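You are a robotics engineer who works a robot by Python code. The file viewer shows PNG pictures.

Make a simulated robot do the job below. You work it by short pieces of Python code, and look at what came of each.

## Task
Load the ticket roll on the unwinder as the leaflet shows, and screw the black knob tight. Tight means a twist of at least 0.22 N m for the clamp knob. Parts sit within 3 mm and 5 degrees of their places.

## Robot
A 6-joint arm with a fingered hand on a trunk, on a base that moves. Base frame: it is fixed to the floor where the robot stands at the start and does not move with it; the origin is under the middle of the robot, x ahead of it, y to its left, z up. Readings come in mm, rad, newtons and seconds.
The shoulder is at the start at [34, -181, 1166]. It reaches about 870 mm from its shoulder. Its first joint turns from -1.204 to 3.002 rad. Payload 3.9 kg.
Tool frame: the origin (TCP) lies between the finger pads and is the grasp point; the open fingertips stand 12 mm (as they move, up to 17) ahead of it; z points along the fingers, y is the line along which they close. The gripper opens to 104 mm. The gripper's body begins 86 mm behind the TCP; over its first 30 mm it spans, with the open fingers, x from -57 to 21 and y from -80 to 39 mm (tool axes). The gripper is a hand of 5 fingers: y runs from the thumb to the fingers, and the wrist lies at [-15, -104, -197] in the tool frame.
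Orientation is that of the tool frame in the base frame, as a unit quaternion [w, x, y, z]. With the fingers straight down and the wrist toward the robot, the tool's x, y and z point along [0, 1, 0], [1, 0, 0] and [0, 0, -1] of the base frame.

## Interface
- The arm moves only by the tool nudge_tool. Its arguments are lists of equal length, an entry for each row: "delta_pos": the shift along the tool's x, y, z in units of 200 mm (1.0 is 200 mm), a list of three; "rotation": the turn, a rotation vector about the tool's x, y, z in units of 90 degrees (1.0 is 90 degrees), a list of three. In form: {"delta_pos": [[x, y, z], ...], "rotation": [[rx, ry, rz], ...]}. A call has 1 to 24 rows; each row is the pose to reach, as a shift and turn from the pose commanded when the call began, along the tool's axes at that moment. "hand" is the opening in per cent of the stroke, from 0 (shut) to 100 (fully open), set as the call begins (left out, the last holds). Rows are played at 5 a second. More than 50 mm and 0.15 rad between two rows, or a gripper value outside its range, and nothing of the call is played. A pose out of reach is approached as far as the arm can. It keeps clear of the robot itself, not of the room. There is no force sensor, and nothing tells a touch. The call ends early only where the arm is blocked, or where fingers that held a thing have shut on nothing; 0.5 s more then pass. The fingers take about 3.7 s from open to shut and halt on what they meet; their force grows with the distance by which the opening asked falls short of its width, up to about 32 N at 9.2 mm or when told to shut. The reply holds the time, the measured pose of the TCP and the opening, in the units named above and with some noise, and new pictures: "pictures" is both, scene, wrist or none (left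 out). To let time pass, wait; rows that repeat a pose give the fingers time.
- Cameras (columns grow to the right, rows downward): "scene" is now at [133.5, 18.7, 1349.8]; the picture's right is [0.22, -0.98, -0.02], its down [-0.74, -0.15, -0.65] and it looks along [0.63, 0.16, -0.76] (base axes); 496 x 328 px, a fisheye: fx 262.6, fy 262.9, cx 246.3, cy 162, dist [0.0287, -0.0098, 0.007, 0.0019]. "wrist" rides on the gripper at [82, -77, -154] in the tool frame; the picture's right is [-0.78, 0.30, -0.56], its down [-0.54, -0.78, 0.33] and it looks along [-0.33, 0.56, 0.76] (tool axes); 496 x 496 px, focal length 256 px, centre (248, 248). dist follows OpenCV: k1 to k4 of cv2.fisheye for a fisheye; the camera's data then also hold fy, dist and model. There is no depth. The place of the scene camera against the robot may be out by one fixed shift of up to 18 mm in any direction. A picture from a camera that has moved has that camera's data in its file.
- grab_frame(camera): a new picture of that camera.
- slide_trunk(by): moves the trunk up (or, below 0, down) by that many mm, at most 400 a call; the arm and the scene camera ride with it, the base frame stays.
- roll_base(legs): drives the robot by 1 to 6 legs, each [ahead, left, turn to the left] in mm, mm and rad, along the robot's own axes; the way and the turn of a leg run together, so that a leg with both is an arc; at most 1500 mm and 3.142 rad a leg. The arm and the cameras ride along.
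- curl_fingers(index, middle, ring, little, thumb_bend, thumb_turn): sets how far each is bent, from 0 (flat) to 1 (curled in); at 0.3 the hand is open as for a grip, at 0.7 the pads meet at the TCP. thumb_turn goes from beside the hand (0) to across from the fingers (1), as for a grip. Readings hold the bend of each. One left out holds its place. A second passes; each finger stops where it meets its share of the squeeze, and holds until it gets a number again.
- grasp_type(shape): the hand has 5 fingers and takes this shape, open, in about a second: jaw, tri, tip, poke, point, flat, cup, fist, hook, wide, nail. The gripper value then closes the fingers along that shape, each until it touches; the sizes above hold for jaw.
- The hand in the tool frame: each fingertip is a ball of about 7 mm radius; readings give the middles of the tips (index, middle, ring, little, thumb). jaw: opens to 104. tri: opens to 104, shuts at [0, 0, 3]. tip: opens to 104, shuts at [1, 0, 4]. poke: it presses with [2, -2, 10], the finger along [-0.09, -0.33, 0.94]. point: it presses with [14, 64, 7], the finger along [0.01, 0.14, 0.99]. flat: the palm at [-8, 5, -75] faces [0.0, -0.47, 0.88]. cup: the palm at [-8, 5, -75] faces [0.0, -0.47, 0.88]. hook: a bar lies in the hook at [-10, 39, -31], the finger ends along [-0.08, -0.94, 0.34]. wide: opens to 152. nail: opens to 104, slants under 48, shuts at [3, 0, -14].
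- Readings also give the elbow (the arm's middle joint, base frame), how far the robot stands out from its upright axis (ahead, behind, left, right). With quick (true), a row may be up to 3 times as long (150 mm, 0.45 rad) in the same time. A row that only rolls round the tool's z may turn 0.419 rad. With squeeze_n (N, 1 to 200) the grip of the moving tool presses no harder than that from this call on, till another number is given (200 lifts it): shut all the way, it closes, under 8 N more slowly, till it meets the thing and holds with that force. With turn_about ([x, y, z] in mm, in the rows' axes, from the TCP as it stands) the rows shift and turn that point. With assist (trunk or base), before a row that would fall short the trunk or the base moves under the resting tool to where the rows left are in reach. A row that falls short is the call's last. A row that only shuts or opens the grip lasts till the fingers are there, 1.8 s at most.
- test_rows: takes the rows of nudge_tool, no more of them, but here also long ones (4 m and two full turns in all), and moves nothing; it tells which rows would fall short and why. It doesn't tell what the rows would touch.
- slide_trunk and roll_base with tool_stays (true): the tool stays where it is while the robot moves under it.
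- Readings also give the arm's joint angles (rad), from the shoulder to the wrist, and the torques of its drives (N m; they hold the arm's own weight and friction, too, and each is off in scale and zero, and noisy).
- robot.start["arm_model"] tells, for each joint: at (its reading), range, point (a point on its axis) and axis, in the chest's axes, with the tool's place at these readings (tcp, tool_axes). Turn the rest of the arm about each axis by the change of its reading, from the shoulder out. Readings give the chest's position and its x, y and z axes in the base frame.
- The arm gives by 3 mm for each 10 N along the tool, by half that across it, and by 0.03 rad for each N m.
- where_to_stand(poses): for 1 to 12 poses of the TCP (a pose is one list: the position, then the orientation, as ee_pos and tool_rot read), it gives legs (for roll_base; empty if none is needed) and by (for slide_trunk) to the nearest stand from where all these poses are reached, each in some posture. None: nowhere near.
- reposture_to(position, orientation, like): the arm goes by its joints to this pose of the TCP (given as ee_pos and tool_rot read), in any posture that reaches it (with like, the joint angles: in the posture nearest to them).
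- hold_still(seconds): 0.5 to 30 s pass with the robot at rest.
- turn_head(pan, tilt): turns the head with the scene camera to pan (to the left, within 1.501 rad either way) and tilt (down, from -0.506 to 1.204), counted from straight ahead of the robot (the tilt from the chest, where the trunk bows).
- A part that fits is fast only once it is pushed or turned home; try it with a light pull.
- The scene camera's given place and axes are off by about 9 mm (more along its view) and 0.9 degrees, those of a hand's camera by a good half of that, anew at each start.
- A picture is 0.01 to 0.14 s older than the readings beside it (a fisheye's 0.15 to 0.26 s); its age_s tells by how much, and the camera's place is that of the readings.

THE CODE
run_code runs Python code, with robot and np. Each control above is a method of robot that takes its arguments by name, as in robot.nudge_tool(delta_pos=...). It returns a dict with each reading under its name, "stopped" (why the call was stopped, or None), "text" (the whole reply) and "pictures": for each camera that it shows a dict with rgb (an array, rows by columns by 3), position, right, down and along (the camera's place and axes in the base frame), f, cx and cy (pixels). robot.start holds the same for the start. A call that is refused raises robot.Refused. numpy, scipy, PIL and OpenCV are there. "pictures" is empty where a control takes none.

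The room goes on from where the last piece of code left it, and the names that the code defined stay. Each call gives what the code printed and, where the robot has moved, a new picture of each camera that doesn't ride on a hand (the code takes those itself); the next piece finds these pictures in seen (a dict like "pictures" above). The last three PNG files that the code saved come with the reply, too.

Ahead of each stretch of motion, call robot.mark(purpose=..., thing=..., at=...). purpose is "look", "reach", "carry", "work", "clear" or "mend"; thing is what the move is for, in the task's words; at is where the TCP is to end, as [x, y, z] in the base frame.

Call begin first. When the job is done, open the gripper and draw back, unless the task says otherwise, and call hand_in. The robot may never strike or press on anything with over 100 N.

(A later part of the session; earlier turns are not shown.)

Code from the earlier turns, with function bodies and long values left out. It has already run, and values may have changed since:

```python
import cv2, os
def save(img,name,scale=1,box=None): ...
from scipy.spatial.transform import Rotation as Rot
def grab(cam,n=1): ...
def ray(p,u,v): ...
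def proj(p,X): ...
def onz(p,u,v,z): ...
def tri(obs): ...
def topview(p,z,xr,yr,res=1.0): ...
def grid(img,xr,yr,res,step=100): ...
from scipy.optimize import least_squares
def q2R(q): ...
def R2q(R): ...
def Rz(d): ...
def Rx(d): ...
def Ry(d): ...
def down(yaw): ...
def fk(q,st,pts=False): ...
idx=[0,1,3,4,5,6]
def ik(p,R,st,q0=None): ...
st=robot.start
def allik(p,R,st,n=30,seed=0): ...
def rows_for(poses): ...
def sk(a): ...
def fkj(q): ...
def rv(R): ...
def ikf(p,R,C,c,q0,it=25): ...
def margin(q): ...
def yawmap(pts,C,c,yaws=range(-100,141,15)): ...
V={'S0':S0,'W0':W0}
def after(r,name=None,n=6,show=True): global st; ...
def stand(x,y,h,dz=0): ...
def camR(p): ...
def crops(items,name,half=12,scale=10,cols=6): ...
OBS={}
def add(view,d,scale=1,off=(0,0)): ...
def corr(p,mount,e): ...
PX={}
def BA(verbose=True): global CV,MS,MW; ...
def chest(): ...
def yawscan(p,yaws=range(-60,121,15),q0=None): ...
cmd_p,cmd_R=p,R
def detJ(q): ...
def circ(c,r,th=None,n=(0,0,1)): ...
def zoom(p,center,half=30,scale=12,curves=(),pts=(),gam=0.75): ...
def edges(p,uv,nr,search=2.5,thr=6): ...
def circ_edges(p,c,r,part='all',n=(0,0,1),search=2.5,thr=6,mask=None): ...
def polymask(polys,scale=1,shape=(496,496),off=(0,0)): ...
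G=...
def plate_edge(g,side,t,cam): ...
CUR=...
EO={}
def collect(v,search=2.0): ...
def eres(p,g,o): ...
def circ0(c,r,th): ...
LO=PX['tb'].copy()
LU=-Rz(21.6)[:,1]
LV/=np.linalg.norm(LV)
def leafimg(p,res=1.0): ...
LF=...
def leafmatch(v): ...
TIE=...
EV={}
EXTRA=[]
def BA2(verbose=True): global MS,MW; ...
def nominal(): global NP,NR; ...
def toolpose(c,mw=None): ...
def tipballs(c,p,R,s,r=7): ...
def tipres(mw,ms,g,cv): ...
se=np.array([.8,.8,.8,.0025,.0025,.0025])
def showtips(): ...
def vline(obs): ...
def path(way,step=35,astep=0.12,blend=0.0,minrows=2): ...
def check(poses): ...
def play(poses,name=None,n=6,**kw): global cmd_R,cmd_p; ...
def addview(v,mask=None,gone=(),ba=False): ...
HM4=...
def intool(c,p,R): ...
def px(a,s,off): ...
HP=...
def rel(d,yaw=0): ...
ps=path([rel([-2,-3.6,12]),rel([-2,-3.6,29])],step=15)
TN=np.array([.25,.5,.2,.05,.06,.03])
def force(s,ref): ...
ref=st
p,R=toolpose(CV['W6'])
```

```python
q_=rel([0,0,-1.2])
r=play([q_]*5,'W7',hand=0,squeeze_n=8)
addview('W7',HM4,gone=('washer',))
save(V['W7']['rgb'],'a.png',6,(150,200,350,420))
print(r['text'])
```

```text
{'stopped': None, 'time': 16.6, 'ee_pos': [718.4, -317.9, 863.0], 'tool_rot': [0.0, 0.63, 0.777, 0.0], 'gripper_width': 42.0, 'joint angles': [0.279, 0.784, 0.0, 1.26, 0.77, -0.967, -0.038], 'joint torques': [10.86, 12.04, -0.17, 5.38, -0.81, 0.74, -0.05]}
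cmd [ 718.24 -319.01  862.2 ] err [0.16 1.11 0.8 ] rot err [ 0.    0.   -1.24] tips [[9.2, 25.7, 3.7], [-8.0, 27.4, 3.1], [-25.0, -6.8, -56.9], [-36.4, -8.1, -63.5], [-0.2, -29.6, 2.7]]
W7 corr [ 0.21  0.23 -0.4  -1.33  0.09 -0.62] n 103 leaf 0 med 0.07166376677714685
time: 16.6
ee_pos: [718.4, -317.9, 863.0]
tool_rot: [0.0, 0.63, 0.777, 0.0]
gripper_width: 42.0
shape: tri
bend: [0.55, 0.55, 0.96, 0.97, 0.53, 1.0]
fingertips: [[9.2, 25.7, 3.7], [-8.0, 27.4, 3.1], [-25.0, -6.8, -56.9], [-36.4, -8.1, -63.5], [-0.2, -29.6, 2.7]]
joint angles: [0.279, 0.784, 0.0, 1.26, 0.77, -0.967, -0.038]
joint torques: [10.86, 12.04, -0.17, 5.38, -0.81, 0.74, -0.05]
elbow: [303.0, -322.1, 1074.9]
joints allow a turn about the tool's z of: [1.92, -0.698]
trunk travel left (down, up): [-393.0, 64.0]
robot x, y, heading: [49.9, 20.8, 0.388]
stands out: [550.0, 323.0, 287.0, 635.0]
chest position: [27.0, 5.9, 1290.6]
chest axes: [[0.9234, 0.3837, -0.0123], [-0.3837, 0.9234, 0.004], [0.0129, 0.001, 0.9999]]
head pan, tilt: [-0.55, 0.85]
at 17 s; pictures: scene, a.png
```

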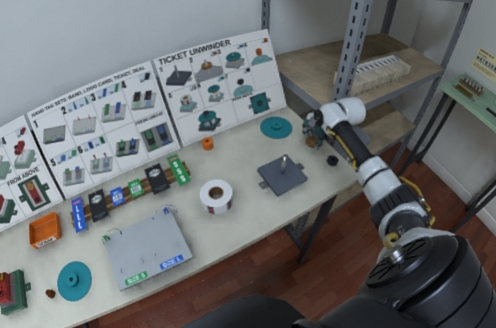

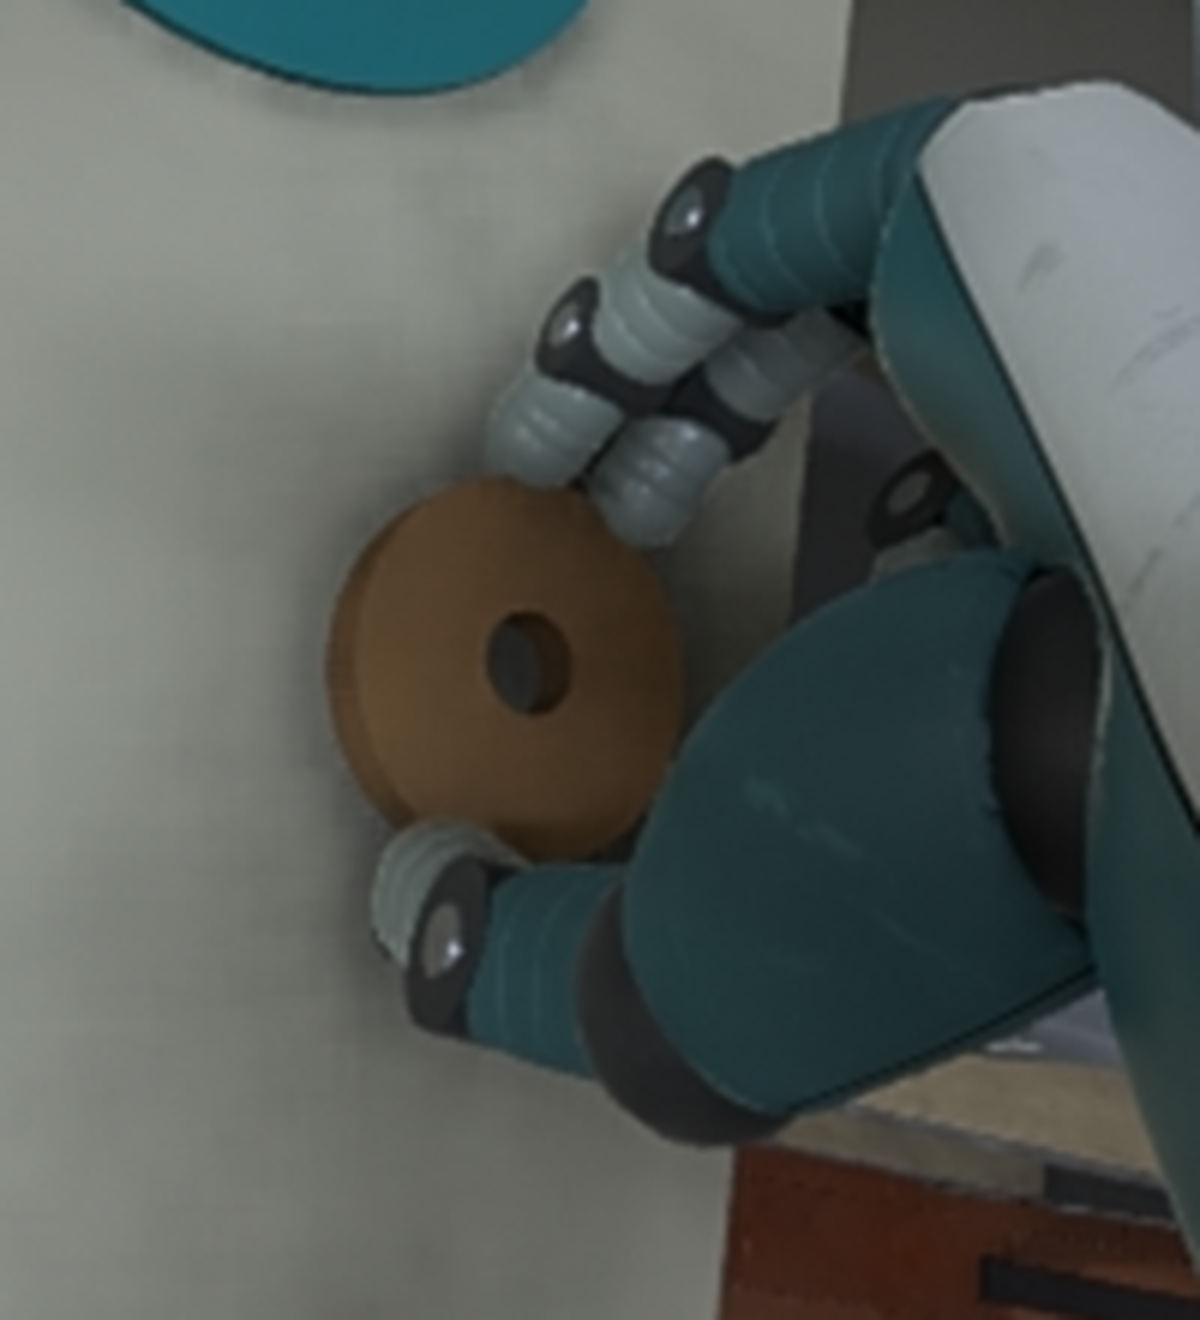

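```python
def model(kind):
    g=G
    return {'washer':[(g['wh'],g['wr'],'far'),(0,g['wr'],'near'),(g['wh'],g['hole'],'all')],
    'disc':[(g['dt'],g['dR'],'far'),(0,g['dR'],'near'),(g['dH'],g['hr'],'near'),(g['dH'],g['hole'],'all')],
    'sleeve':[(g['sh'],g['sr'],'all'),(0,g['sr'],'near'),(g['sh'],g['hole'],'all')],
    'roll':[(g['rh'],g['rR'],'far'),(0,g['rR'],'near')]}[kind] if isinstance(kind,str) else kind
def fitpart(cams,kind,c0,tilt_sd=0.05,zfix=None,n0=(0,0),searches=(6,3,1.5,1.2),draw=None,half=45,scale=10):
    if isinstance(cams,dict): cams=[cams]
    x=np.r_[c0,n0].astype(float);M=model(kind)
    def nn(x): n=np.array([x[3],x[4],1]);return n/np.linalg.norm(n)
    for search in searches:
        n=nn(x);O=[(p,h,r)+circ_edges(p,x[:3]+h*n,r,part,n,min(search,4) if r<10 or 'fy' in p else search) for p in cams for h,r,part in M if r/np.linalg.norm(x[:3]-p['position'])*256>3.6]
        def f(x):
            n=nn(x)
            return np.concatenate([np.sum((proj(p,circ(x[:3]+h*n,r,th,n))-E)*nr,1)/.25 for p,h,r,th,E,nr in O if len(th)]+[np.tile(x[3:]/tilt_sd/5,25),np.full(100,(x[2]-zfix)/.05/10) if zfix else []])
        r_=least_squares(f,x,loss='soft_l1' if search>2 else 'cauchy',f_scale=1.2,x_scale=[1,1,1,.02,.02]);x=r_.x
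    n=nn(x);sd=np.sqrt(np.diag(np.linalg.pinv(r_.jac.T@r_.jac)));ne=sum(len(o[3]) for o in O)
    print('fit',x[:3],'tilt deg',np.degrees(x[3:]),'sd',sd[:3],np.degrees(sd[3:]),'n',ne,'med',(np.median(np.abs(r_.fun[:ne]))*.25).round(2))
    if draw:
        sp=np.array([G['px'],G['py'],G['zt']+G['pH']])
        save(np.hstack([zoom(p,x[:3],half/(2.5 if 'fy' in p else 1),scale*(2.5 if 'fy' in p else 1),[circ(x[:3]+h*n,r,n=n) for h,r,_ in M]+[circ(sp,4.2)],np.vstack([o[4] for o in O if o[0] is p])) for p in cams]),draw)
    return x[:3],n
HMW=polymask([[(470,470),(530,300),(700,140),(950,80),(1200,80),(1200,1320),(800,1170),(400,1050),(355,900),(385,820),(460,800),(545,850),(620,840),(680,720),(860,560),(860,380),(720,510),(670,565),(600,545),(570,500)]],6,off=(150,200));HMW|=HM4&(np.arange(496)[None,:]>300)
CV['W7']['mask']=HMW
c,n=fitpart(CV['W7'],'washer',[G['wx']-3,G['wy'],G['zt']],tilt_sd=0.002,zfix=G['zt'])
p,R=toolpose(CV['W7']);HELD=R.T@(c-p);print('held',HELD)
c,n=fitpart(CV['W7'],'washer',c);print(R.T@(c-p))
ps=path([(cmd_p+[0,0,12],cmd_R),(cmd_p+[-4,8,35],cmd_R)],step=10,blend=.6)
play(ps,'W8');addview('W8',HMW,gone=('washer',))
p,R=toolpose(CV['W8']);c,n=fitpart(CV['W8'],'washer',p+R@HELD,draw='a.png');print(R.T@(c-p),R.T@n)
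```

```text
fit [ 716.08 -312.7   847.29] tilt deg [-0.06  0.07] sd [0.07 0.06 0.05] [0.11 0.11] n 46 med 0.16
held [ 4.71 -1.56 13.76]
fit [ 715.79 -312.44  848.05] tilt deg [-0.5   0.21] sd [0.3  0.23 0.53] [0.79 0.76] n 46 med 0.11
[ 5.02 -1.8  13.  ]
{'stopped': None, 'time': 17.9, 'ee_pos': [714.2, -309.6, 896.2], 'tool_rot': [0.0, 0.63, 0.777, 0.0], 'gripper_width': 40.6, 'joint angles': [0.241, 0.84, 0.0, 1.389, 0.777, -1.03, 0.058], 'joint torques': [11.41, 13.12, -0.2, 4.97, -0.86, 0.64, -0.04]}
cmd [ 714.24 -311.01  897.2 ] err [-0.04  1.41 -1.  ] rot err [ 0.    0.   -1.24] tips [[9.2, 25.7, 3.7], [-8.0, 27.4, 3.1], [-25.2, -4.6, -64.2], [-36.9, -6.4, -70.2], [-0.2, -29.6, 2.7]]
W8 corr [ 1.08 -0.14 -0.5  -0.45 -1.06  3.24] n 103 leaf 0 med 0.0631201043058775
fit [ 712.35 -305.06  881.46] tilt deg [-1.44  0.15] sd [0.32 0.22 0.56] [0.79 0.82] n 49 med 0.16
[ 4.77 -1.17 13.71] [ 0.01 -0.02 -1.  ]
at 18 s; pictures: scene, a.png
```

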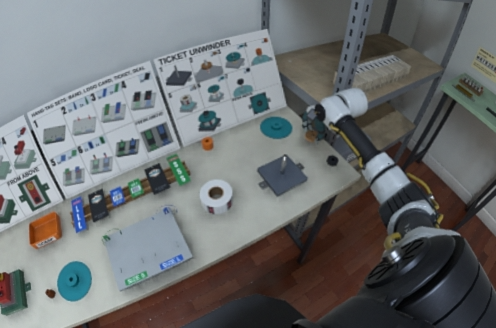

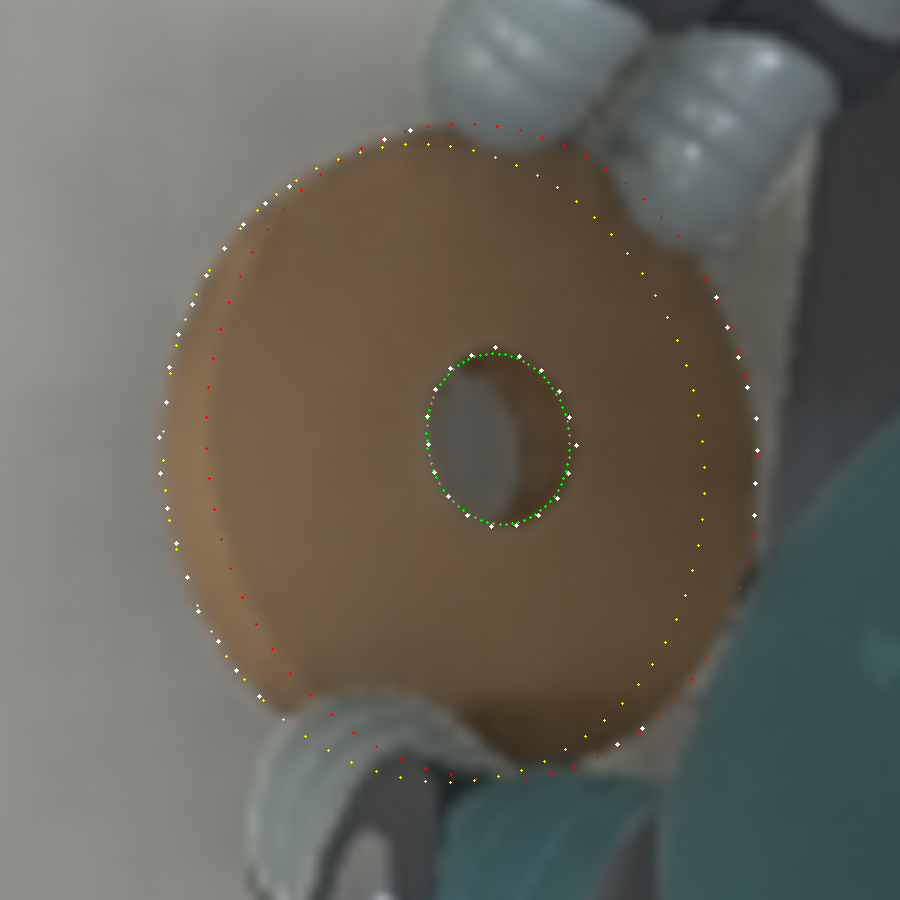

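```python
def SP(): return np.array([G['px'],G['py'],G['zt']+G['pH']])
Rg=down(-15)
goal=SP()+[0,0,14]-Rg@HELD
robot.mark(purpose='carry',thing='unwinder washer',at=(goal-[0,0,92]).tolist())
ps=path([(np.array([690,-282,goal[2]]),down(3)),(goal+[16,-26,0],Rg)],blend=.8,step=30)
if check(ps):
    play(ps,'W9',n=10);addview('W9',HMW|polymask([[(310,650),(380,490),(500,450),(700,600),(700,850),(380,850)]],6,off=(150,200)),gone=('washer',))
    HMW2=V['W9']['mask']
    save(V['W9']['rgb'],'a.png',3);save(V['S9']['rgb'],'b.png',10,(230,100,350,210))
```

```text
rows 8 err 0.1 sv 52.0 margin 0.44 q [ 0.07  0.67  0.    2.03  0.22 -1.57  0.85]
every row is in reach
{'stopped': None, 'time': 20.0, 'ee_pos': [613.5, -209.5, 963.3], 'tool_rot': [-0.001, 0.793, 0.61, 0.002], 'gripper_width': 41.1, 'joint angles': [0.065, 0.67, 0.0, 2.039, 0.227, -1.573, 0.855], 'joint torques': [9.63, 9.43, -0.17, 4.99, -1.08, 0.44, -0.05]}
cmd [ 614.09 -208.59  964.11] err [-0.59 -0.91 -0.81] rot err [ 4.02 -1.95  2.39] tips [[7.9, 25.8, 4.3], [-8.0, 27.4, 3.1], [-24.8, -4.3, -66.2], [-37.1, -5.5, -69.8], [1.4, -29.7, 2.3]]
W9 corr [-2.72  0.71  0.52 -0.76 -3.71 -2.16] n 131 leaf 0 med 0.10770414449581299
at 20 s; pictures: scene, a.png, b.png
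```

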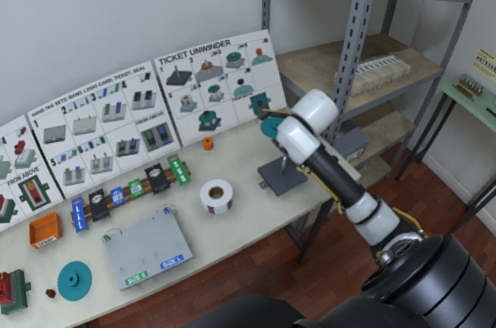

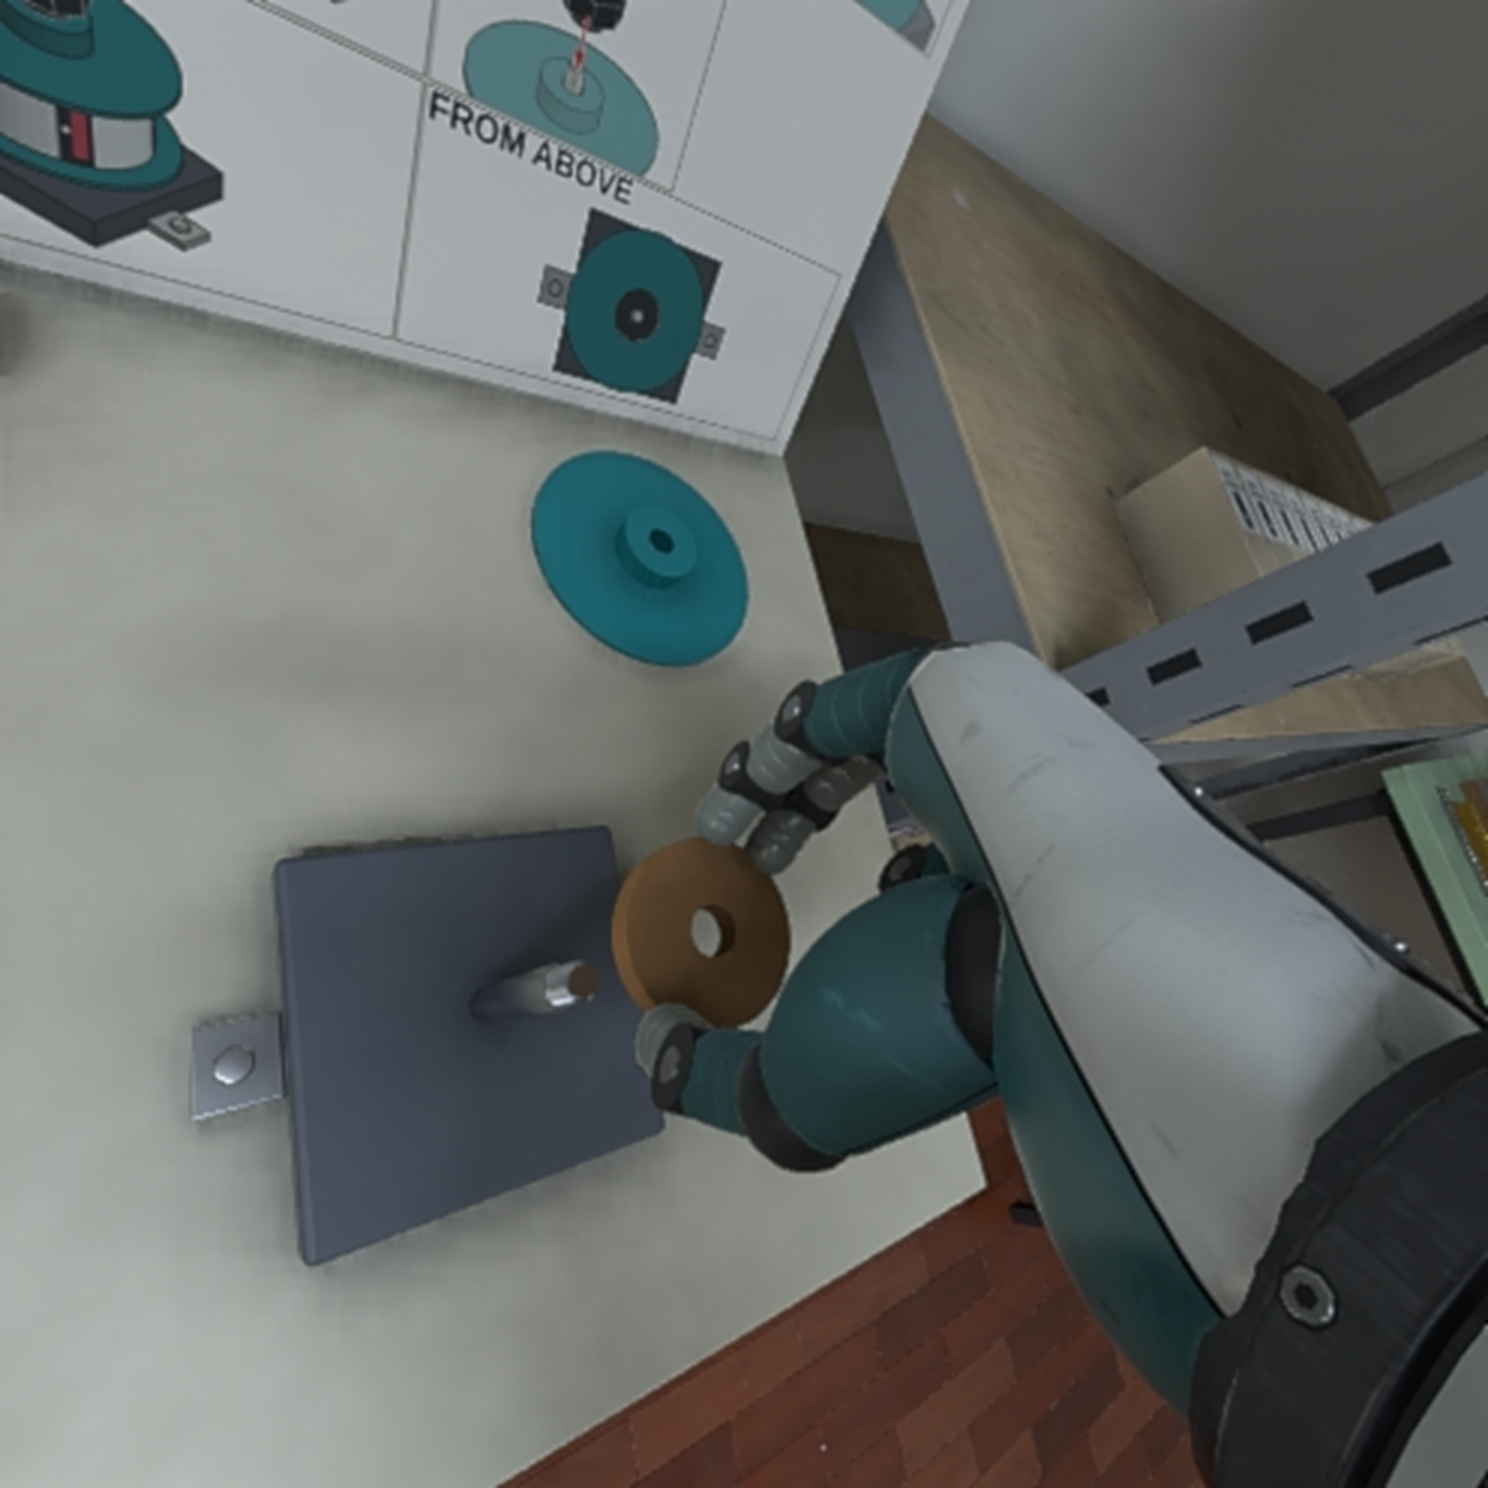

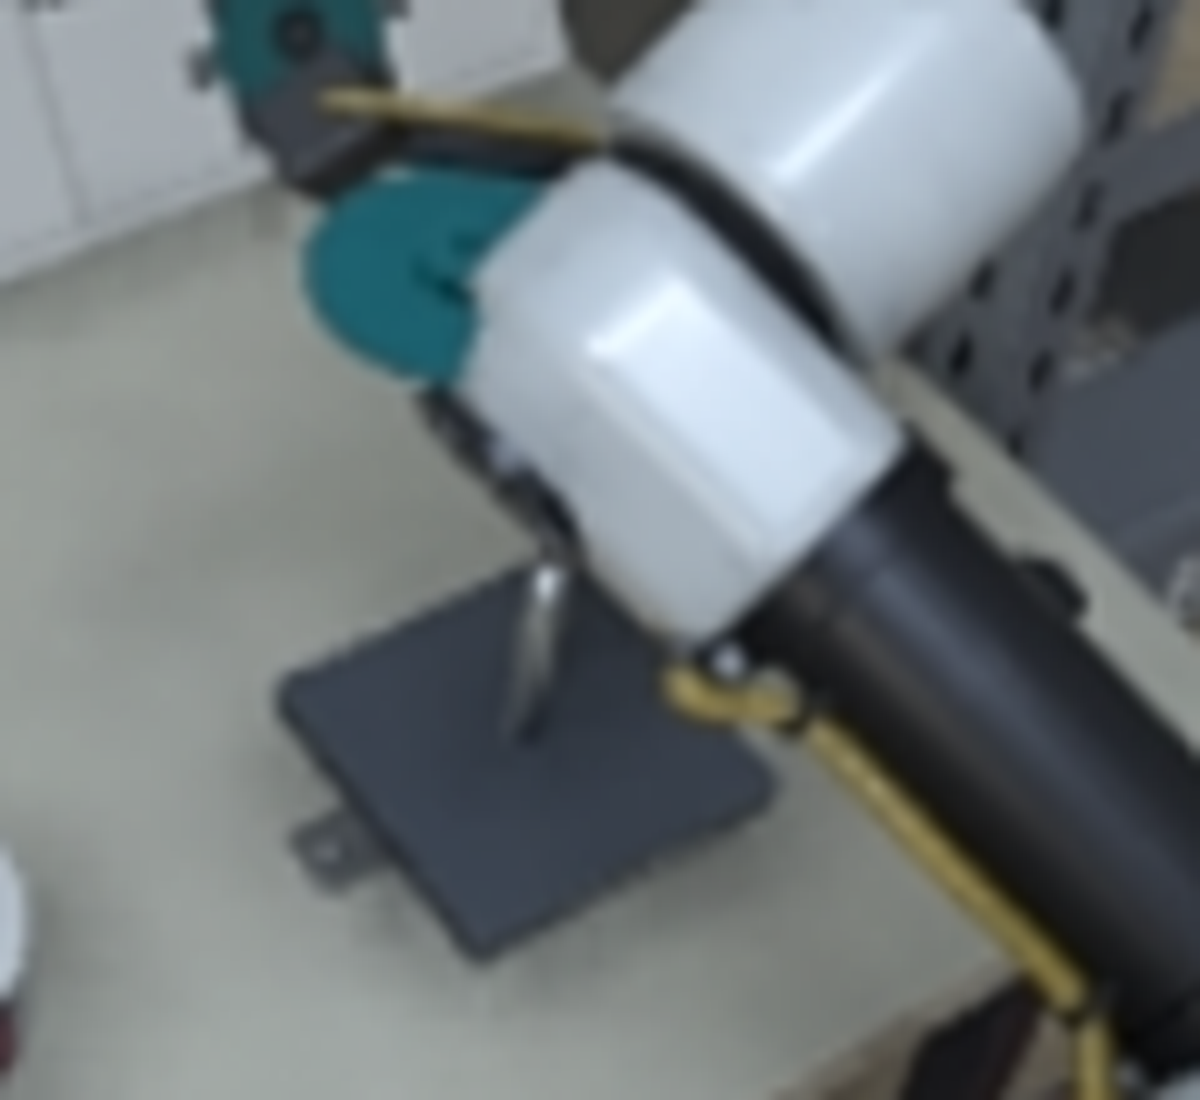

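```python
def refit_leaf():
    global LO,LU,LV
    ks=[i for i in range(len(LF)) if sum(k==f'L{i}' for v,k in OBS)>2]
    A=np.array([[1,-440+LF[i][0],230-LF[i][1]] for i in ks],float);B=np.array([PX[f'L{i}'] for i in ks])
    X=np.linalg.lstsq(A,B,rcond=None)[0];LO,LU,LV=X;print('leaf',LO,LU,LV,np.abs(A@X-B).max())
refit_leaf()
for v in ['S4','S5','W5','W7','W8']:
    EO.pop(v,None)
for v in ['W4','W6','W9']: print(v,leafmatch(v))
CAMT=np.array([82.5,-69.3,-161.5])
def camprior(mw,ms,g,cv): return np.tile((NP+NR@mw[:3]-CAMT)/1.0/3,9)
EXTRA[:]=[camprior];nominal();sw=np.array([8,8,8,.007,.007,.007,.003])
BA2(False);refit_leaf()
for v in list(EO): collect(v,1.5)
BA2();refit_leaf();print(NP+NR@MW[:3])
sp=SP();ims=[]
for v,h in [('W0',22),('W3',22),('W9',22)]:
    c=CV[v]
    ims.append(np.vstack([zoom(c,sp-[0,0,22],h,11),zoom(c,sp-[0,0,22],h,11,[circ(sp,G['pr']),circ(sp-[0,0,12],4.2),circ(sp-[0,0,12],6),circ([sp[0],sp[1],G['zt']+G['bH']],6)])]))
save(np.hstack(ims),'a.png')
save(zoom(CV['W9'],sp-[0,0,15],20,25),'b.png')
```

```text
leaf [ 915.53 -279.55  852.34] [ 0.36 -0.93  0.01] [0.48 0.18 0.86] 1.2205254198278226
W4 5
W6 4
W9 9
leaf [ 917.47 -286.95  854.36] [ 0.36 -0.93  0.01] [0.48 0.18 0.86] 1.2528574970106092
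MW [  6.03 -10.08  -3.21  -4.48   5.52   1.57   3.29] [0.91 0.89 0.95 2.08 1.7  2.57 1.65]
MS [ 5.83 -1.11  9.28 -5.9  -5.53 14.2  -2.86]
S0 [-0.25 -0.35 -0.52  1.24  0.56 -0.66] [(54, np.float64(0.06)), (172, np.float64(0.11))]
S1 [-1.06  0.    1.18  0.16 -0.77  0.31] [(52, np.float64(0.05)), (158, np.float64(0.11))]
S2 [ 0.56  0.15 -0.16 -0.43  0.31  1.09] [(38, np.float64(0.07)), (163, np.float64(0.1))]
S3 [ 0.6  -0.25 -0.3  -0.23  0.56 -0.95] [(36, np.float64(0.04)), (163, np.float64(0.1))]
W0 [-0.13  0.87  0.63 -0.48  0.78  0.62] [(50, np.float64(0.04)), (177, np.float64(0.09))]
W1 [ 0.79  0.06 -0.   -1.26  5.24  0.05] [(58, np.float64(0.06)), (159, np.float64(0.13))]
W2 [-0.6   0.18 -0.81  0.62 -2.02 -1.77] [(24, np.float64(0.08)), (174, np.float64(0.11))]
W3 [ 0.21  0.01  0.21  1.81  0.92 -0.55] [(54, np.float64(0.06)), (247, np.float64(0.11))]
W4 [-1.13 -1.86 -1.07  0.13  0.1   3.3 ] [(10, np.float64(0.1)), (166, np.float64(0.09))]
W6 [ 0.66 -0.25  0.4   0.31 -0.47 -0.16] [(8, np.float64(0.08)), (162, np.float64(0.09))]
W9 [ 0.03  0.93  0.43 -1.44 -1.8  -1.61] [(18, np.float64(0.05)), (129, np.float64(0.1))]
{'zt': (849.19, 1.3), 'wx': (719.29, 1.2), 'wy': (-318.72, 1.2), 'wr': (23.94, 0.1), 'wh': (7.68, 0.2), 'ax': (808.21, 1.2), 'ay': (-216.4, 1.3), 'dR': (56.61, 0.2), 'dt': (2.72, 0.3), 'hr': (18.51, 0.1), 'dH': (14.98, 0.2), 'sx': (757.69, 1.3), 'sy': (26.1, 1.3), 'sr': (18.27, 0.1), 'sh': (26.29, 0.3), 'hole': (6.28, 0.0), 'rx': (545.57, 1.1), 'ry': (14.88, 1.0), 'rR': (44.1, 0.1), 'rh': (38.34, 0.6), 'px': (598.78, 1.0), 'py': (-183.47, 1.0), 'pH': (89.85, 0.8), 'pr': (3.95, 0.2), 'bH': (10.42, 0.3), 'bs': (56.74, 0.1), 'bt': (55.74, 0.1), 'bth': (21.21, 0.2), 'bx': (342.25, 2.0), 'by': (427.82, 1.8)}
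{'knob': array([ 617.16, -351.98,  870.23]), 'tc': array([ 557.96, -435.97,  843.39]), 'tb': array([ 915.07, -284.17,  856.98])}
leaf [ 917.15 -286.87  853.85] [ 0.36 -0.93  0.01] [0.48 0.18 0.86] 1.2368013379532385
[  83.5   -69.94 -161.5 ]
at 20 s; pictures: a.png, b.png
```

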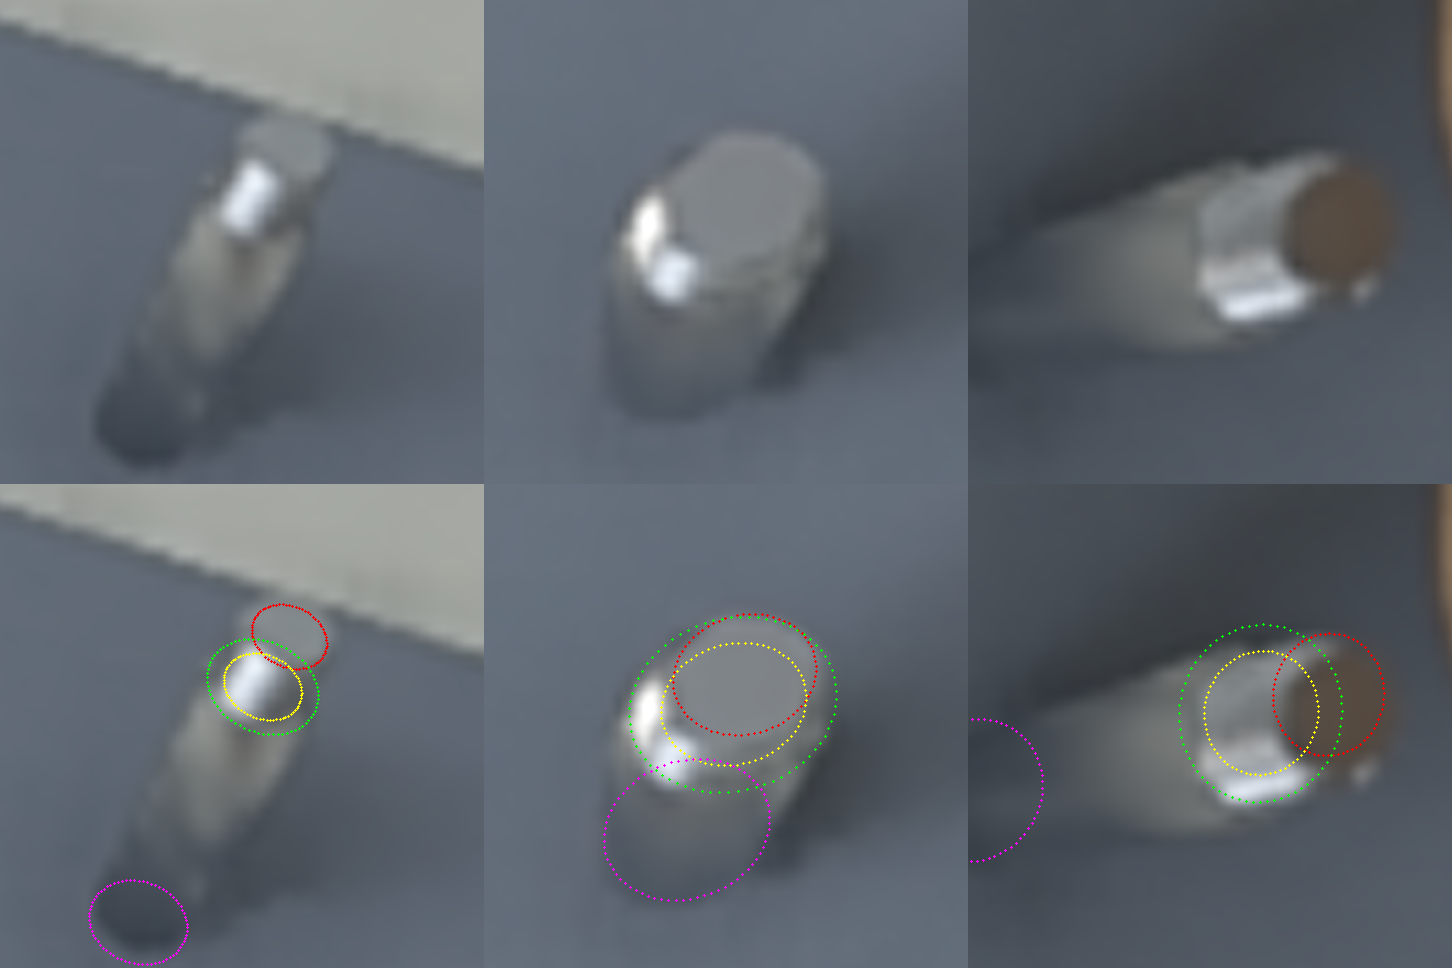

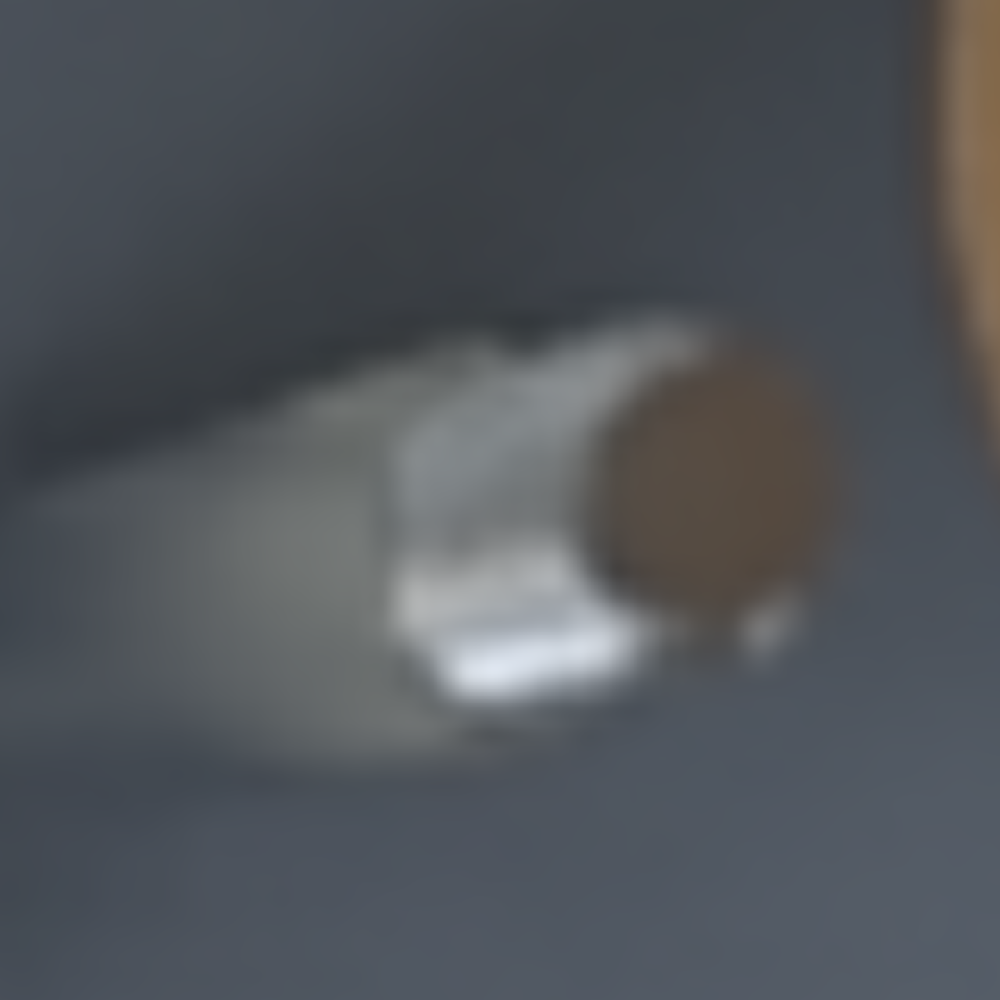

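```python
OBS[('W9','sptop')]=proj(CV['W9'],sp-[0,0,15])[0]+(np.array([720,488])-500)/25
OBS[('W3','sptop')]=np.array([80.6,303.4])
print(tri([(CV[v],*OBS[(v,'sptop')]) for v in ['W0','W1','W3','W9']]),SP())
CUR.pop('p_top')
for v in list(EO): collect(v,1.2)
BA2(False);refit_leaf();print(SP(),G['zt'],G['bH'])
X,e=tri([(CV[v],*OBS[(v,'sptop')]) for v in ['W0','W1','W3','W9']]);print(X,e)
sp=X;ims=[]
for v,h in [('W0',22),('W3',22),('W9',22)]:
    c=CV[v]
    ims.append(zoom(c,sp-[0,0,30],h,11,[circ(sp,4),circ(sp-[0,0,1],5),circ(sp-[0,0,12],5),circ(sp-[0,0,14],6),circ([sp[0],sp[1],G['zt']+G['bH']],6)]))
save(np.hstack(ims),'a.png')
p,R=toolpose(CV['W9']);cw=dict(CV['W9']);cw['mask']=HMW
c,n=fitpart(cw,'washer',p+R@[0,-1.3,11.2],tilt_sd=.02,draw='b.png');HELD=R.T@(c-p);print(HELD,'to go',sp-c,'tool vs cmd',p-cmd_p)
for v in ['W7','W8']:
    addview(v,HMW2,gone=('washer',));cw=dict(CV[v]);cw['mask']=HMW;p_,R_=toolpose(cw)
    c_,n_=fitpart(cw,'washer',p_+R_@HELD,tilt_sd=.02,zfix=G['zt'] if v=='W7' else None);print(R_.T@(c_-p_))
```

```text
(array([ 597.8 , -183.55,  941.56]), [0.4384524522568592, 0.6942469703990882, 0.8057268331427575, 0.3739868804688748]) [ 598.78 -183.47  939.04]
leaf [ 916.72 -286.81  853.75] [ 0.36 -0.93  0.01] [0.48 0.18 0.86] 1.237932553769042
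[ 598.5  -183.43  940.09] 849.2129629920811 10.390700200086483
[ 597.63 -183.5   941.36] [0.37023250664250557, 0.7096640882974392, 0.8993127033410145, 0.450357729980872]
fit [ 611.54 -207.64  951.83] tilt deg [-0.53  0.19] sd [0.22 0.32 0.57] [0.81 0.53] n 49 med 0.13
[-0.23 -1.98 11.68] to go [-13.91  24.14 -10.47] tool vs cmd [-0.61  0.62 -0.59]
W7 corr [-0.49 -0.59 -1.48 -1.77 -0.21  0.07] n 111 leaf 4 med 0.06632896318245962
fit [ 716.61 -319.24  849.22] tilt deg [-0.47  0.45] sd [0.09 0.08 0.05] [0.56 0.55] n 47 med 0.07
[-0.75 -2.03 11.78]
W8 corr [ 0.32 -0.83 -1.12  0.01 -0.44  2.06] n 112 leaf 5 med 0.07359901834079287
fit [ 712.56 -311.52  883.51] tilt deg [-1.09  0.23] sd [0.27 0.2  0.48] [0.63 0.66] n 49 med 0.14
[-0.74 -1.62 11.94]
at 20 s; pictures: a.png, b.png
```

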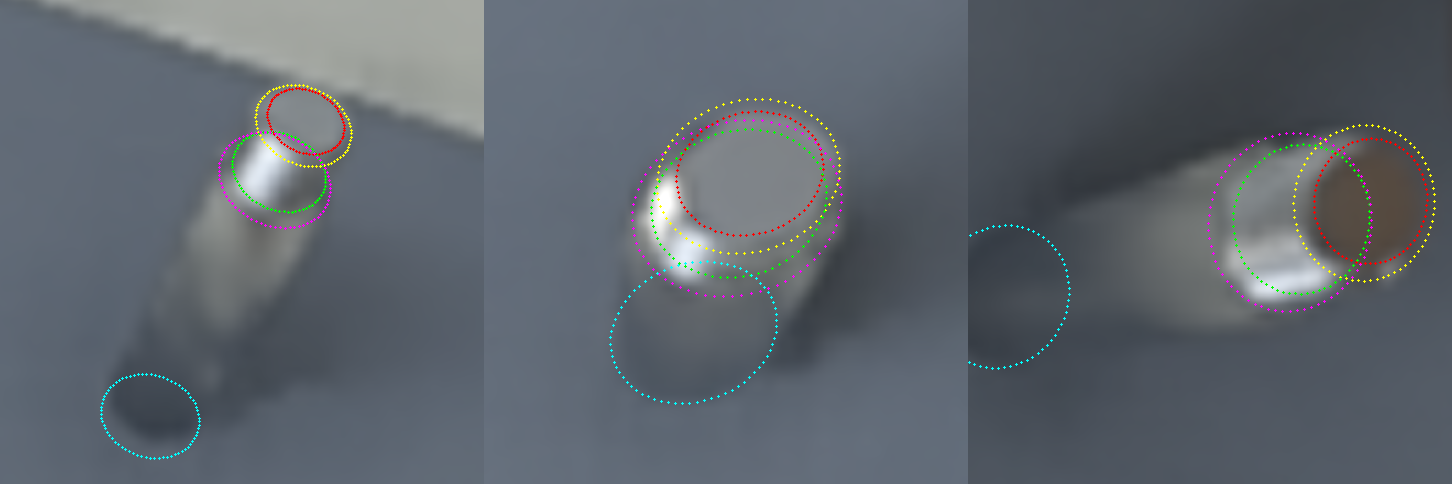

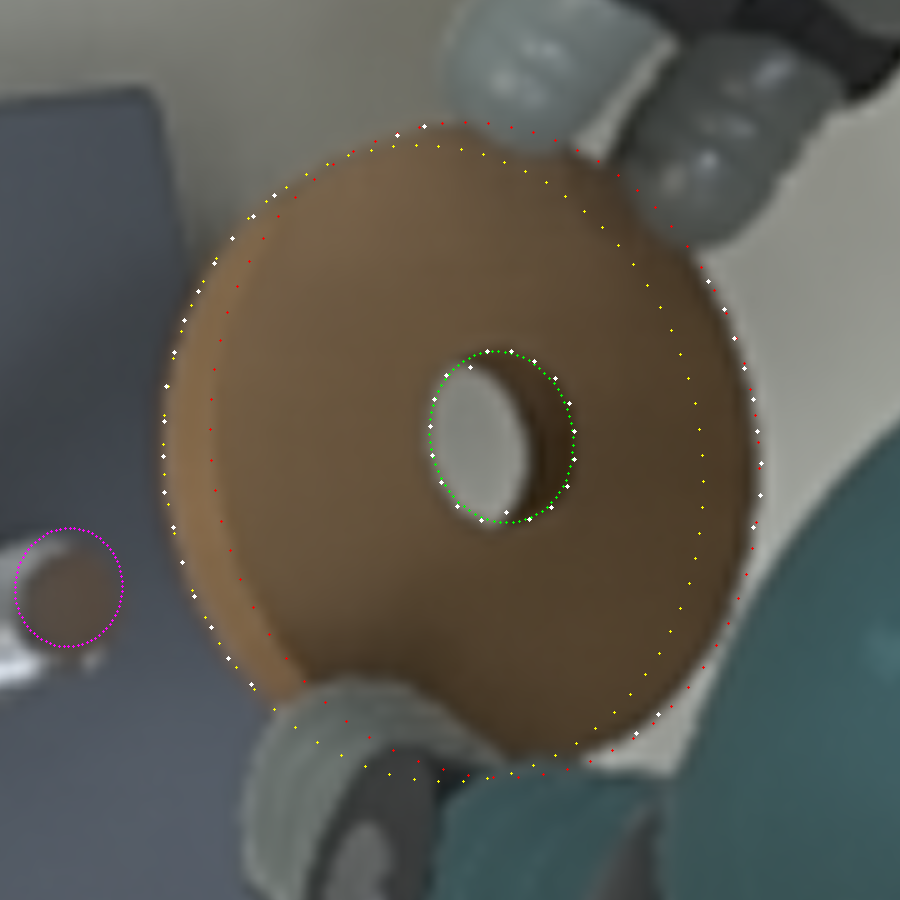

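```python
def proj(p,X):
    X=np.atleast_2d(X)-p['position']
    x,y,z=X@p['right'],X@p['down'],X@p['along']
    if p.get('model')=='fisheye':
        r=np.hypot(x,y); th=np.arctan2(r,z); k=p['dist']
        td=th*(1+k[0]*th**2+k[1]*th**4+k[2]*th**6+k[3]*th**8)
        return np.c_[p['cx']+p['f']*td*x/r,p['cy']+p['fy']*td*y/r]
    x=x/z;y=y/z;r2=np.minimum(x*x+y*y,2.5);s=1+p.get('k1',0)*r2+p.get('k2',0)*r2*r2
    return np.c_[p['cx']+p['f']*x*s,p['cy']+p['f']*y*s]
def ray(p,u,v):
    if p.get('model')=='fisheye':
        K=np.array([[p['f'],0,p['cx']],[0,p['fy'],p['cy']],[0,0,1]])
        x,y=cv2.fisheye.undistortPoints(np.array([[[u,v]]],float),K,np.array(p['dist']))[0,0]
    else:
        x0,y0=(u-p['cx'])/p['f'],(v-p['cy'])/p['f'];x,y=x0,y0
        for _ in range(8):
            r2=x*x+y*y;s=1+p.get('k1',0)*r2+p.get('k2',0)*r2*r2;x,y=x0/s,y0/s
    d=x*p['right']+y*p['down']+p['along']
    return np.array(p['position'],float), d/np.linalg.norm(d)
def corr(p,mount,e):
    if 'R0' not in p: p['R0']=camR(p)
    R=p['R0'];q=dict(p)
    pos=p['position']+R@mount[:3]+e[:3]
    R2=Rot.from_rotvec(e[3:6]).as_matrix()@R@Rot.from_rotvec(mount[3:6]).as_matrix()
    q.update(position=pos,right=R2[:,0],down=R2[:,1],along=R2[:,2],f=p['f']*(1+mount[6]),cx=p['cx']+mount[7],cy=p['cy']+mount[8])
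    if 'fy' in p: q['fy']=p['fy']*(1+mount[6]);q['dist']=p['dist']+[mount[9],mount[10],0,0]
    else: q['k1']=mount[9];q['k2']=mount[10]
    return q
MW=np.r_[MW[:7],0,0,0,0];MS=np.r_[MS[:7],0,0,0,0]
sw=np.array([8,8,8,.007,.007,.007,.01,2,2,.02,.005]);ss=np.array([10,10,12,.012,.012,.012,.01,2,2,.01,.002]);k3=np.array([1,1,1,1e3,1e3,1e3,1e3,1,1,1e3,1e3])
G['ox']=0.;G['oy']=0.
def plate_edge(g,side,t,cam):
    a=np.radians(g['bth']+90*side);n=np.array([np.cos(a),np.sin(a),0]);e=np.array([-n[1],n[0],0]);hs=g['bs'] if side%2==0 else g['bt']
    c=np.array([g['px']+g['ox'],g['py']+g['oy'],g['zt']+g['bH']-1.5])+n*(hs-1.5)
    w=cam-c;a,b=w@n,w[2];m=(n*b-np.array([0,0,a]))/np.hypot(a,b)
    return c+1.5*m+np.outer(t,e)
BA2(False);refit_leaf()
for v in list(EO): collect(v,1.2)
BA2();refit_leaf()
X,e=tri([(CV[v],*OBS[(v,'sptop')]) for v in ['W0','W1','W3','W9']]);print(X,e)
for v in ['W0','W3','W4','W9']:
    print(v,{k:(eres(CV[v],G,{k:o}).mean().round(2),eres(CV[v],G,{k:o}).std().round(2)) for k,o in EO[v].items()})
```

```text
Traceback (most recent call last):
  File "code32", line 38, in <module>
    BA2(False);refit_leaf()
    ~~~^^^^^^^
  File "code18", line 100, in BA2
    r=least_squares(f,x0,loss='soft_l1',f_scale=1.5,max_nfev=8)
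  File "code18", line 92, in f
    mw,ms,E,g,X=un(x);res=[x[:14+6*nv],(x[14+6*nv:14+6*nv+ng]-g0)/20];cv={};d={}
                ~~^^^
  File "code18", line 90, in un
    def un(x): return x[:7]*sw,x[7:14]*ss,x[14:14+6*nv].reshape(-1,6)*se,dict(zip(gk,x[14+6*nv:14+6*nv+ng])),x[14+6*nv+ng:].reshape(-1,3)
                      ~~~~~^~~
ValueError: operands could not be broadcast together with shapes (7,) (11,)
at 20 s; pictures: none, as the robot has not moved
```

```python
def BA2(verbose=True):
    global MW,MS
    views=sorted(EO);names=sorted({k for v,k in OBS if k not in TIE and sum(kk==k and vv in EO for vv,kk in OBS)>1});gk=list(G);nv=len(views);ng=len(gk)
    g0=np.array([G[k] for k in gk]);alln=names+list(TIE);m=len(sw);a=2*m;b=a+6*nv
    ob={v:([i for i,k in enumerate(alln) if (v,k) in OBS],np.array([OBS[(v,k)] for k in alln if (v,k) in OBS]).reshape(-1,2)) for v in views}
    def un(x): return x[:m]*sw,x[m:a]*ss,x[a:b].reshape(-1,6)*se,dict(zip(gk,x[b:b+ng])),x[b+ng:].reshape(-1,3)
    def f(x,det=False):
        mw,ms,E,g,X=un(x);res=[x[:b],(x[b:b+ng]-g0)/20];cv={};d={}
        X=np.vstack([X]+[TIE[k](g) for k in TIE])
        for i,v in enumerate(views):
            c=cv[v]=corr(V[v],mw if v[0]=='W' else ms,E[i])
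            d[v]=((proj(c,X[ob[v][0]])-ob[v][1]).ravel(),eres(c,g,EO[v]));res+=[d[v][0]/0.25,d[v][1]/0.35]
        for fn in EXTRA: res.append(fn(mw,ms,g,cv))
        return (cv,d) if det else np.concatenate(res)
    x0=np.r_[MW/sw,MS/ss,np.concatenate([EV.get(v,np.zeros(6))/se for v in views]),g0,np.concatenate([PX[k] for k in names])]
    r=least_squares(f,x0,loss='soft_l1',f_scale=1.5,max_nfev=8)
    MW,MS,E,g,X=un(r.x);cv,d=f(r.x,True);CV.update(cv);G.update(g)
    sd=un(np.sqrt(np.diag(np.linalg.inv(r.jac.T@r.jac))))
    for i,k in enumerate(names): PX[k]=X[i]
    for i,v in enumerate(views): EV[v]=E[i]
    if verbose:
        print('cost',r.cost,'MW',MW*k3,sd[0]*k3);print('MS',MS*k3)
        for i,v in enumerate(views): print(v,E[i]*k3[:6],[(len(a),float(np.median(np.abs(a)).round(2)) if len(a) else 0) for a in d[v]])
        print({k:(round(float(G[k]),2),round(float(sd[3][k]),1)) for k in gk});print({k:PX[k] for k in ['knob','tc','tb']})
BA2(False);refit_leaf()
for v in list(EO): collect(v,1.2)
BA2();refit_leaf()
X,e=tri([(CV[v],*OBS[(v,'sptop')]) for v in ['W0','W1','W3','W9']]);print(X,e)
for v in ['W0','W3','W4','W9']:
    print(v,{k:(float(eres(CV[v],G,{k:o}).mean().round(2)),float(eres(CV[v],G,{k:o}).std().round(2))) for k,o in EO[v].items()})
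```

```text
leaf [ 916.76 -286.31  855.08] [ 0.36 -0.93  0.01] [0.48 0.17 0.86] 1.7890451376152896
cost 301.6815040608587 MW [ 5.91 -9.88 -3.41 -0.9   3.45  3.04  7.42 -0.75 -0.27  4.43 -0.16] [0.93 0.91 0.97 2.35 2.47 2.55 3.21 0.53 0.4  2.59 1.7 ]
MS [  5.84  -0.5   11.78 -13.21  -5.43  15.9   -1.91  -0.17   2.61   0.38
  -0.17]
S0 [-0.08 -0.53 -0.16  1.17  0.28 -1.34] [(54, 0.08), (172, 0.1)]
S1 [-0.95 -0.14  0.64 -0.16 -0.79 -0.35] [(52, 0.06), (159, 0.12)]
S2 [ 0.51  0.3  -0.21 -0.12  0.47  1.77] [(38, 0.07), (162, 0.11)]
S3 [ 0.56 -0.05 -0.3   0.03  0.77 -0.28] [(36, 0.04), (162, 0.1)]
W0 [-0.1   0.84  0.46  0.58  0.59  1.16] [(50, 0.03), (176, 0.1)]
W1 [ 0.71  0.17 -0.24 -0.46  5.94  0.05] [(58, 0.06), (160, 0.13)]
W2 [-0.91  0.14 -0.2  -1.2  -0.96 -3.45] [(24, 0.09), (174, 0.1)]
W3 [-0.12 -0.04  0.23  2.23  0.17 -0.67] [(54, 0.06), (238, 0.11)]
W4 [-1.13 -1.33 -0.52  0.22  0.02  2.57] [(10, 0.1), (166, 0.08)]
W6 [ 0.82  0.23  1.06  0.7  -0.7  -0.47] [(8, 0.06), (162, 0.09)]
W7 [-0.18 -0.22 -0.72 -1.41 -0.22 -0.2 ] [(8, 0.07), (97, 0.06)]
W8 [ 0.52 -0.5  -0.52  0.16 -0.5   1.77] [(10, 0.05), (97, 0.07)]
W9 [ 0.03  1.    0.76 -0.72 -2.09 -1.63] [(20, 0.07), (125, 0.1)]
{'zt': (850.55, 1.3), 'wx': (719.51, 1.2), 'wy': (-317.65, 1.1), 'wr': (23.76, 0.1), 'wh': (7.72, 0.2), 'ax': (808.15, 1.2), 'ay': (-216.05, 1.2), 'dR': (56.31, 0.2), 'dt': (2.96, 0.3), 'hr': (18.45, 0.1), 'dH': (15.03, 0.2), 'sx': (758.14, 1.3), 'sy': (25.3, 1.3), 'sr': (18.15, 0.1), 'sh': (26.16, 0.3), 'hole': (6.24, 0.0), 'rx': (546.69, 1.2), 'ry': (14.5, 1.0), 'rR': (43.92, 0.2), 'rh': (37.89, 0.7), 'px': (598.29, 1.0), 'py': (-183.55, 0.9), 'pH': (91.12, 0.8), 'pr': (3.95, 20.0), 'bH': (10.26, 0.4), 'bs': (56.46, 0.2), 'bt': (55.53, 0.2), 'bth': (21.2, 0.2), 'bx': (345.62, 2.3), 'by': (426.05,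 2.0), 'ox': (1.53, 0.3), 'oy': (0.4, 0.2)}
{'knob': array([ 618.4 , -351.14,  870.47]), 'tc': array([ 559.13, -434.21,  844.53]), 'tb': array([ 914.15, -283.48,  858.72])}
leaf [ 916.8  -286.36  855.13] [ 0.36 -0.93  0.01] [0.48 0.17 0.86] 1.7667188650751768
[ 598.37 -183.33  942.16] [0.41573115619808987, 0.7767352054438971, 0.8684675590541184, 0.36042740430003395]
W0 {'w_top': (-0.08, 0.11), 'w_bot': (-0.08, 0.08), 'a_top': (-0.05, 0.11), 'a_bot': (-0.05, 0.1), 'a_hub': (-0.02, 0.15), 's_top': (-0.04, 0.1), 's_bot': (-0.08, 0.17), 0: (-0.08, 0.14), 1: (-0.08, 0.14), 3: (-0.03, 0.13)}
W3 {'w_top': (-0.02, 0.16), 'w_bot': (-0.09, 0.1), 'w_hole': (0.03, 0.12), 'a_top': (-0.05, 0.09), 'a_bot': (-0.03, 0.15), 'a_hub': (-0.05, 0.09), 'a_hole': (-0.15, 0.14), 's_top': (0.1, 0.24), 's_bot': (0.05, 0.28), 's_hole': (-0.11, 0.12), 0: (-0.05, 0.19), 1: (0.19, 0.03), 2: (-0.09, 0.14), 3: (-0.15, 0.08)}
W4 {'w_top': (-0.0, 0.12), 'w_bot': (-0.01, 0.12), 'w_hole': (0.11, 0.12), 'a_top': (0.05, 0.1), 'a_bot': (0.18, 0.11), 'a_hub': (0.07, 0.07), 'a_hole': (-0.05, 0.11), 0: (0.43, 0.14)}
W9 {'a_top': (-0.04, 0.15), 'a_bot': (0.02, 0.13), 'a_hub': (-0.02, 0.15), 'a_hole': (-0.12, 0.08), 0: (0.01, 0.42), 2: (0.01, 0.13), 3: (0.34, 0.22)}
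at 20 s; pictures: none, as the robot has not moved
```

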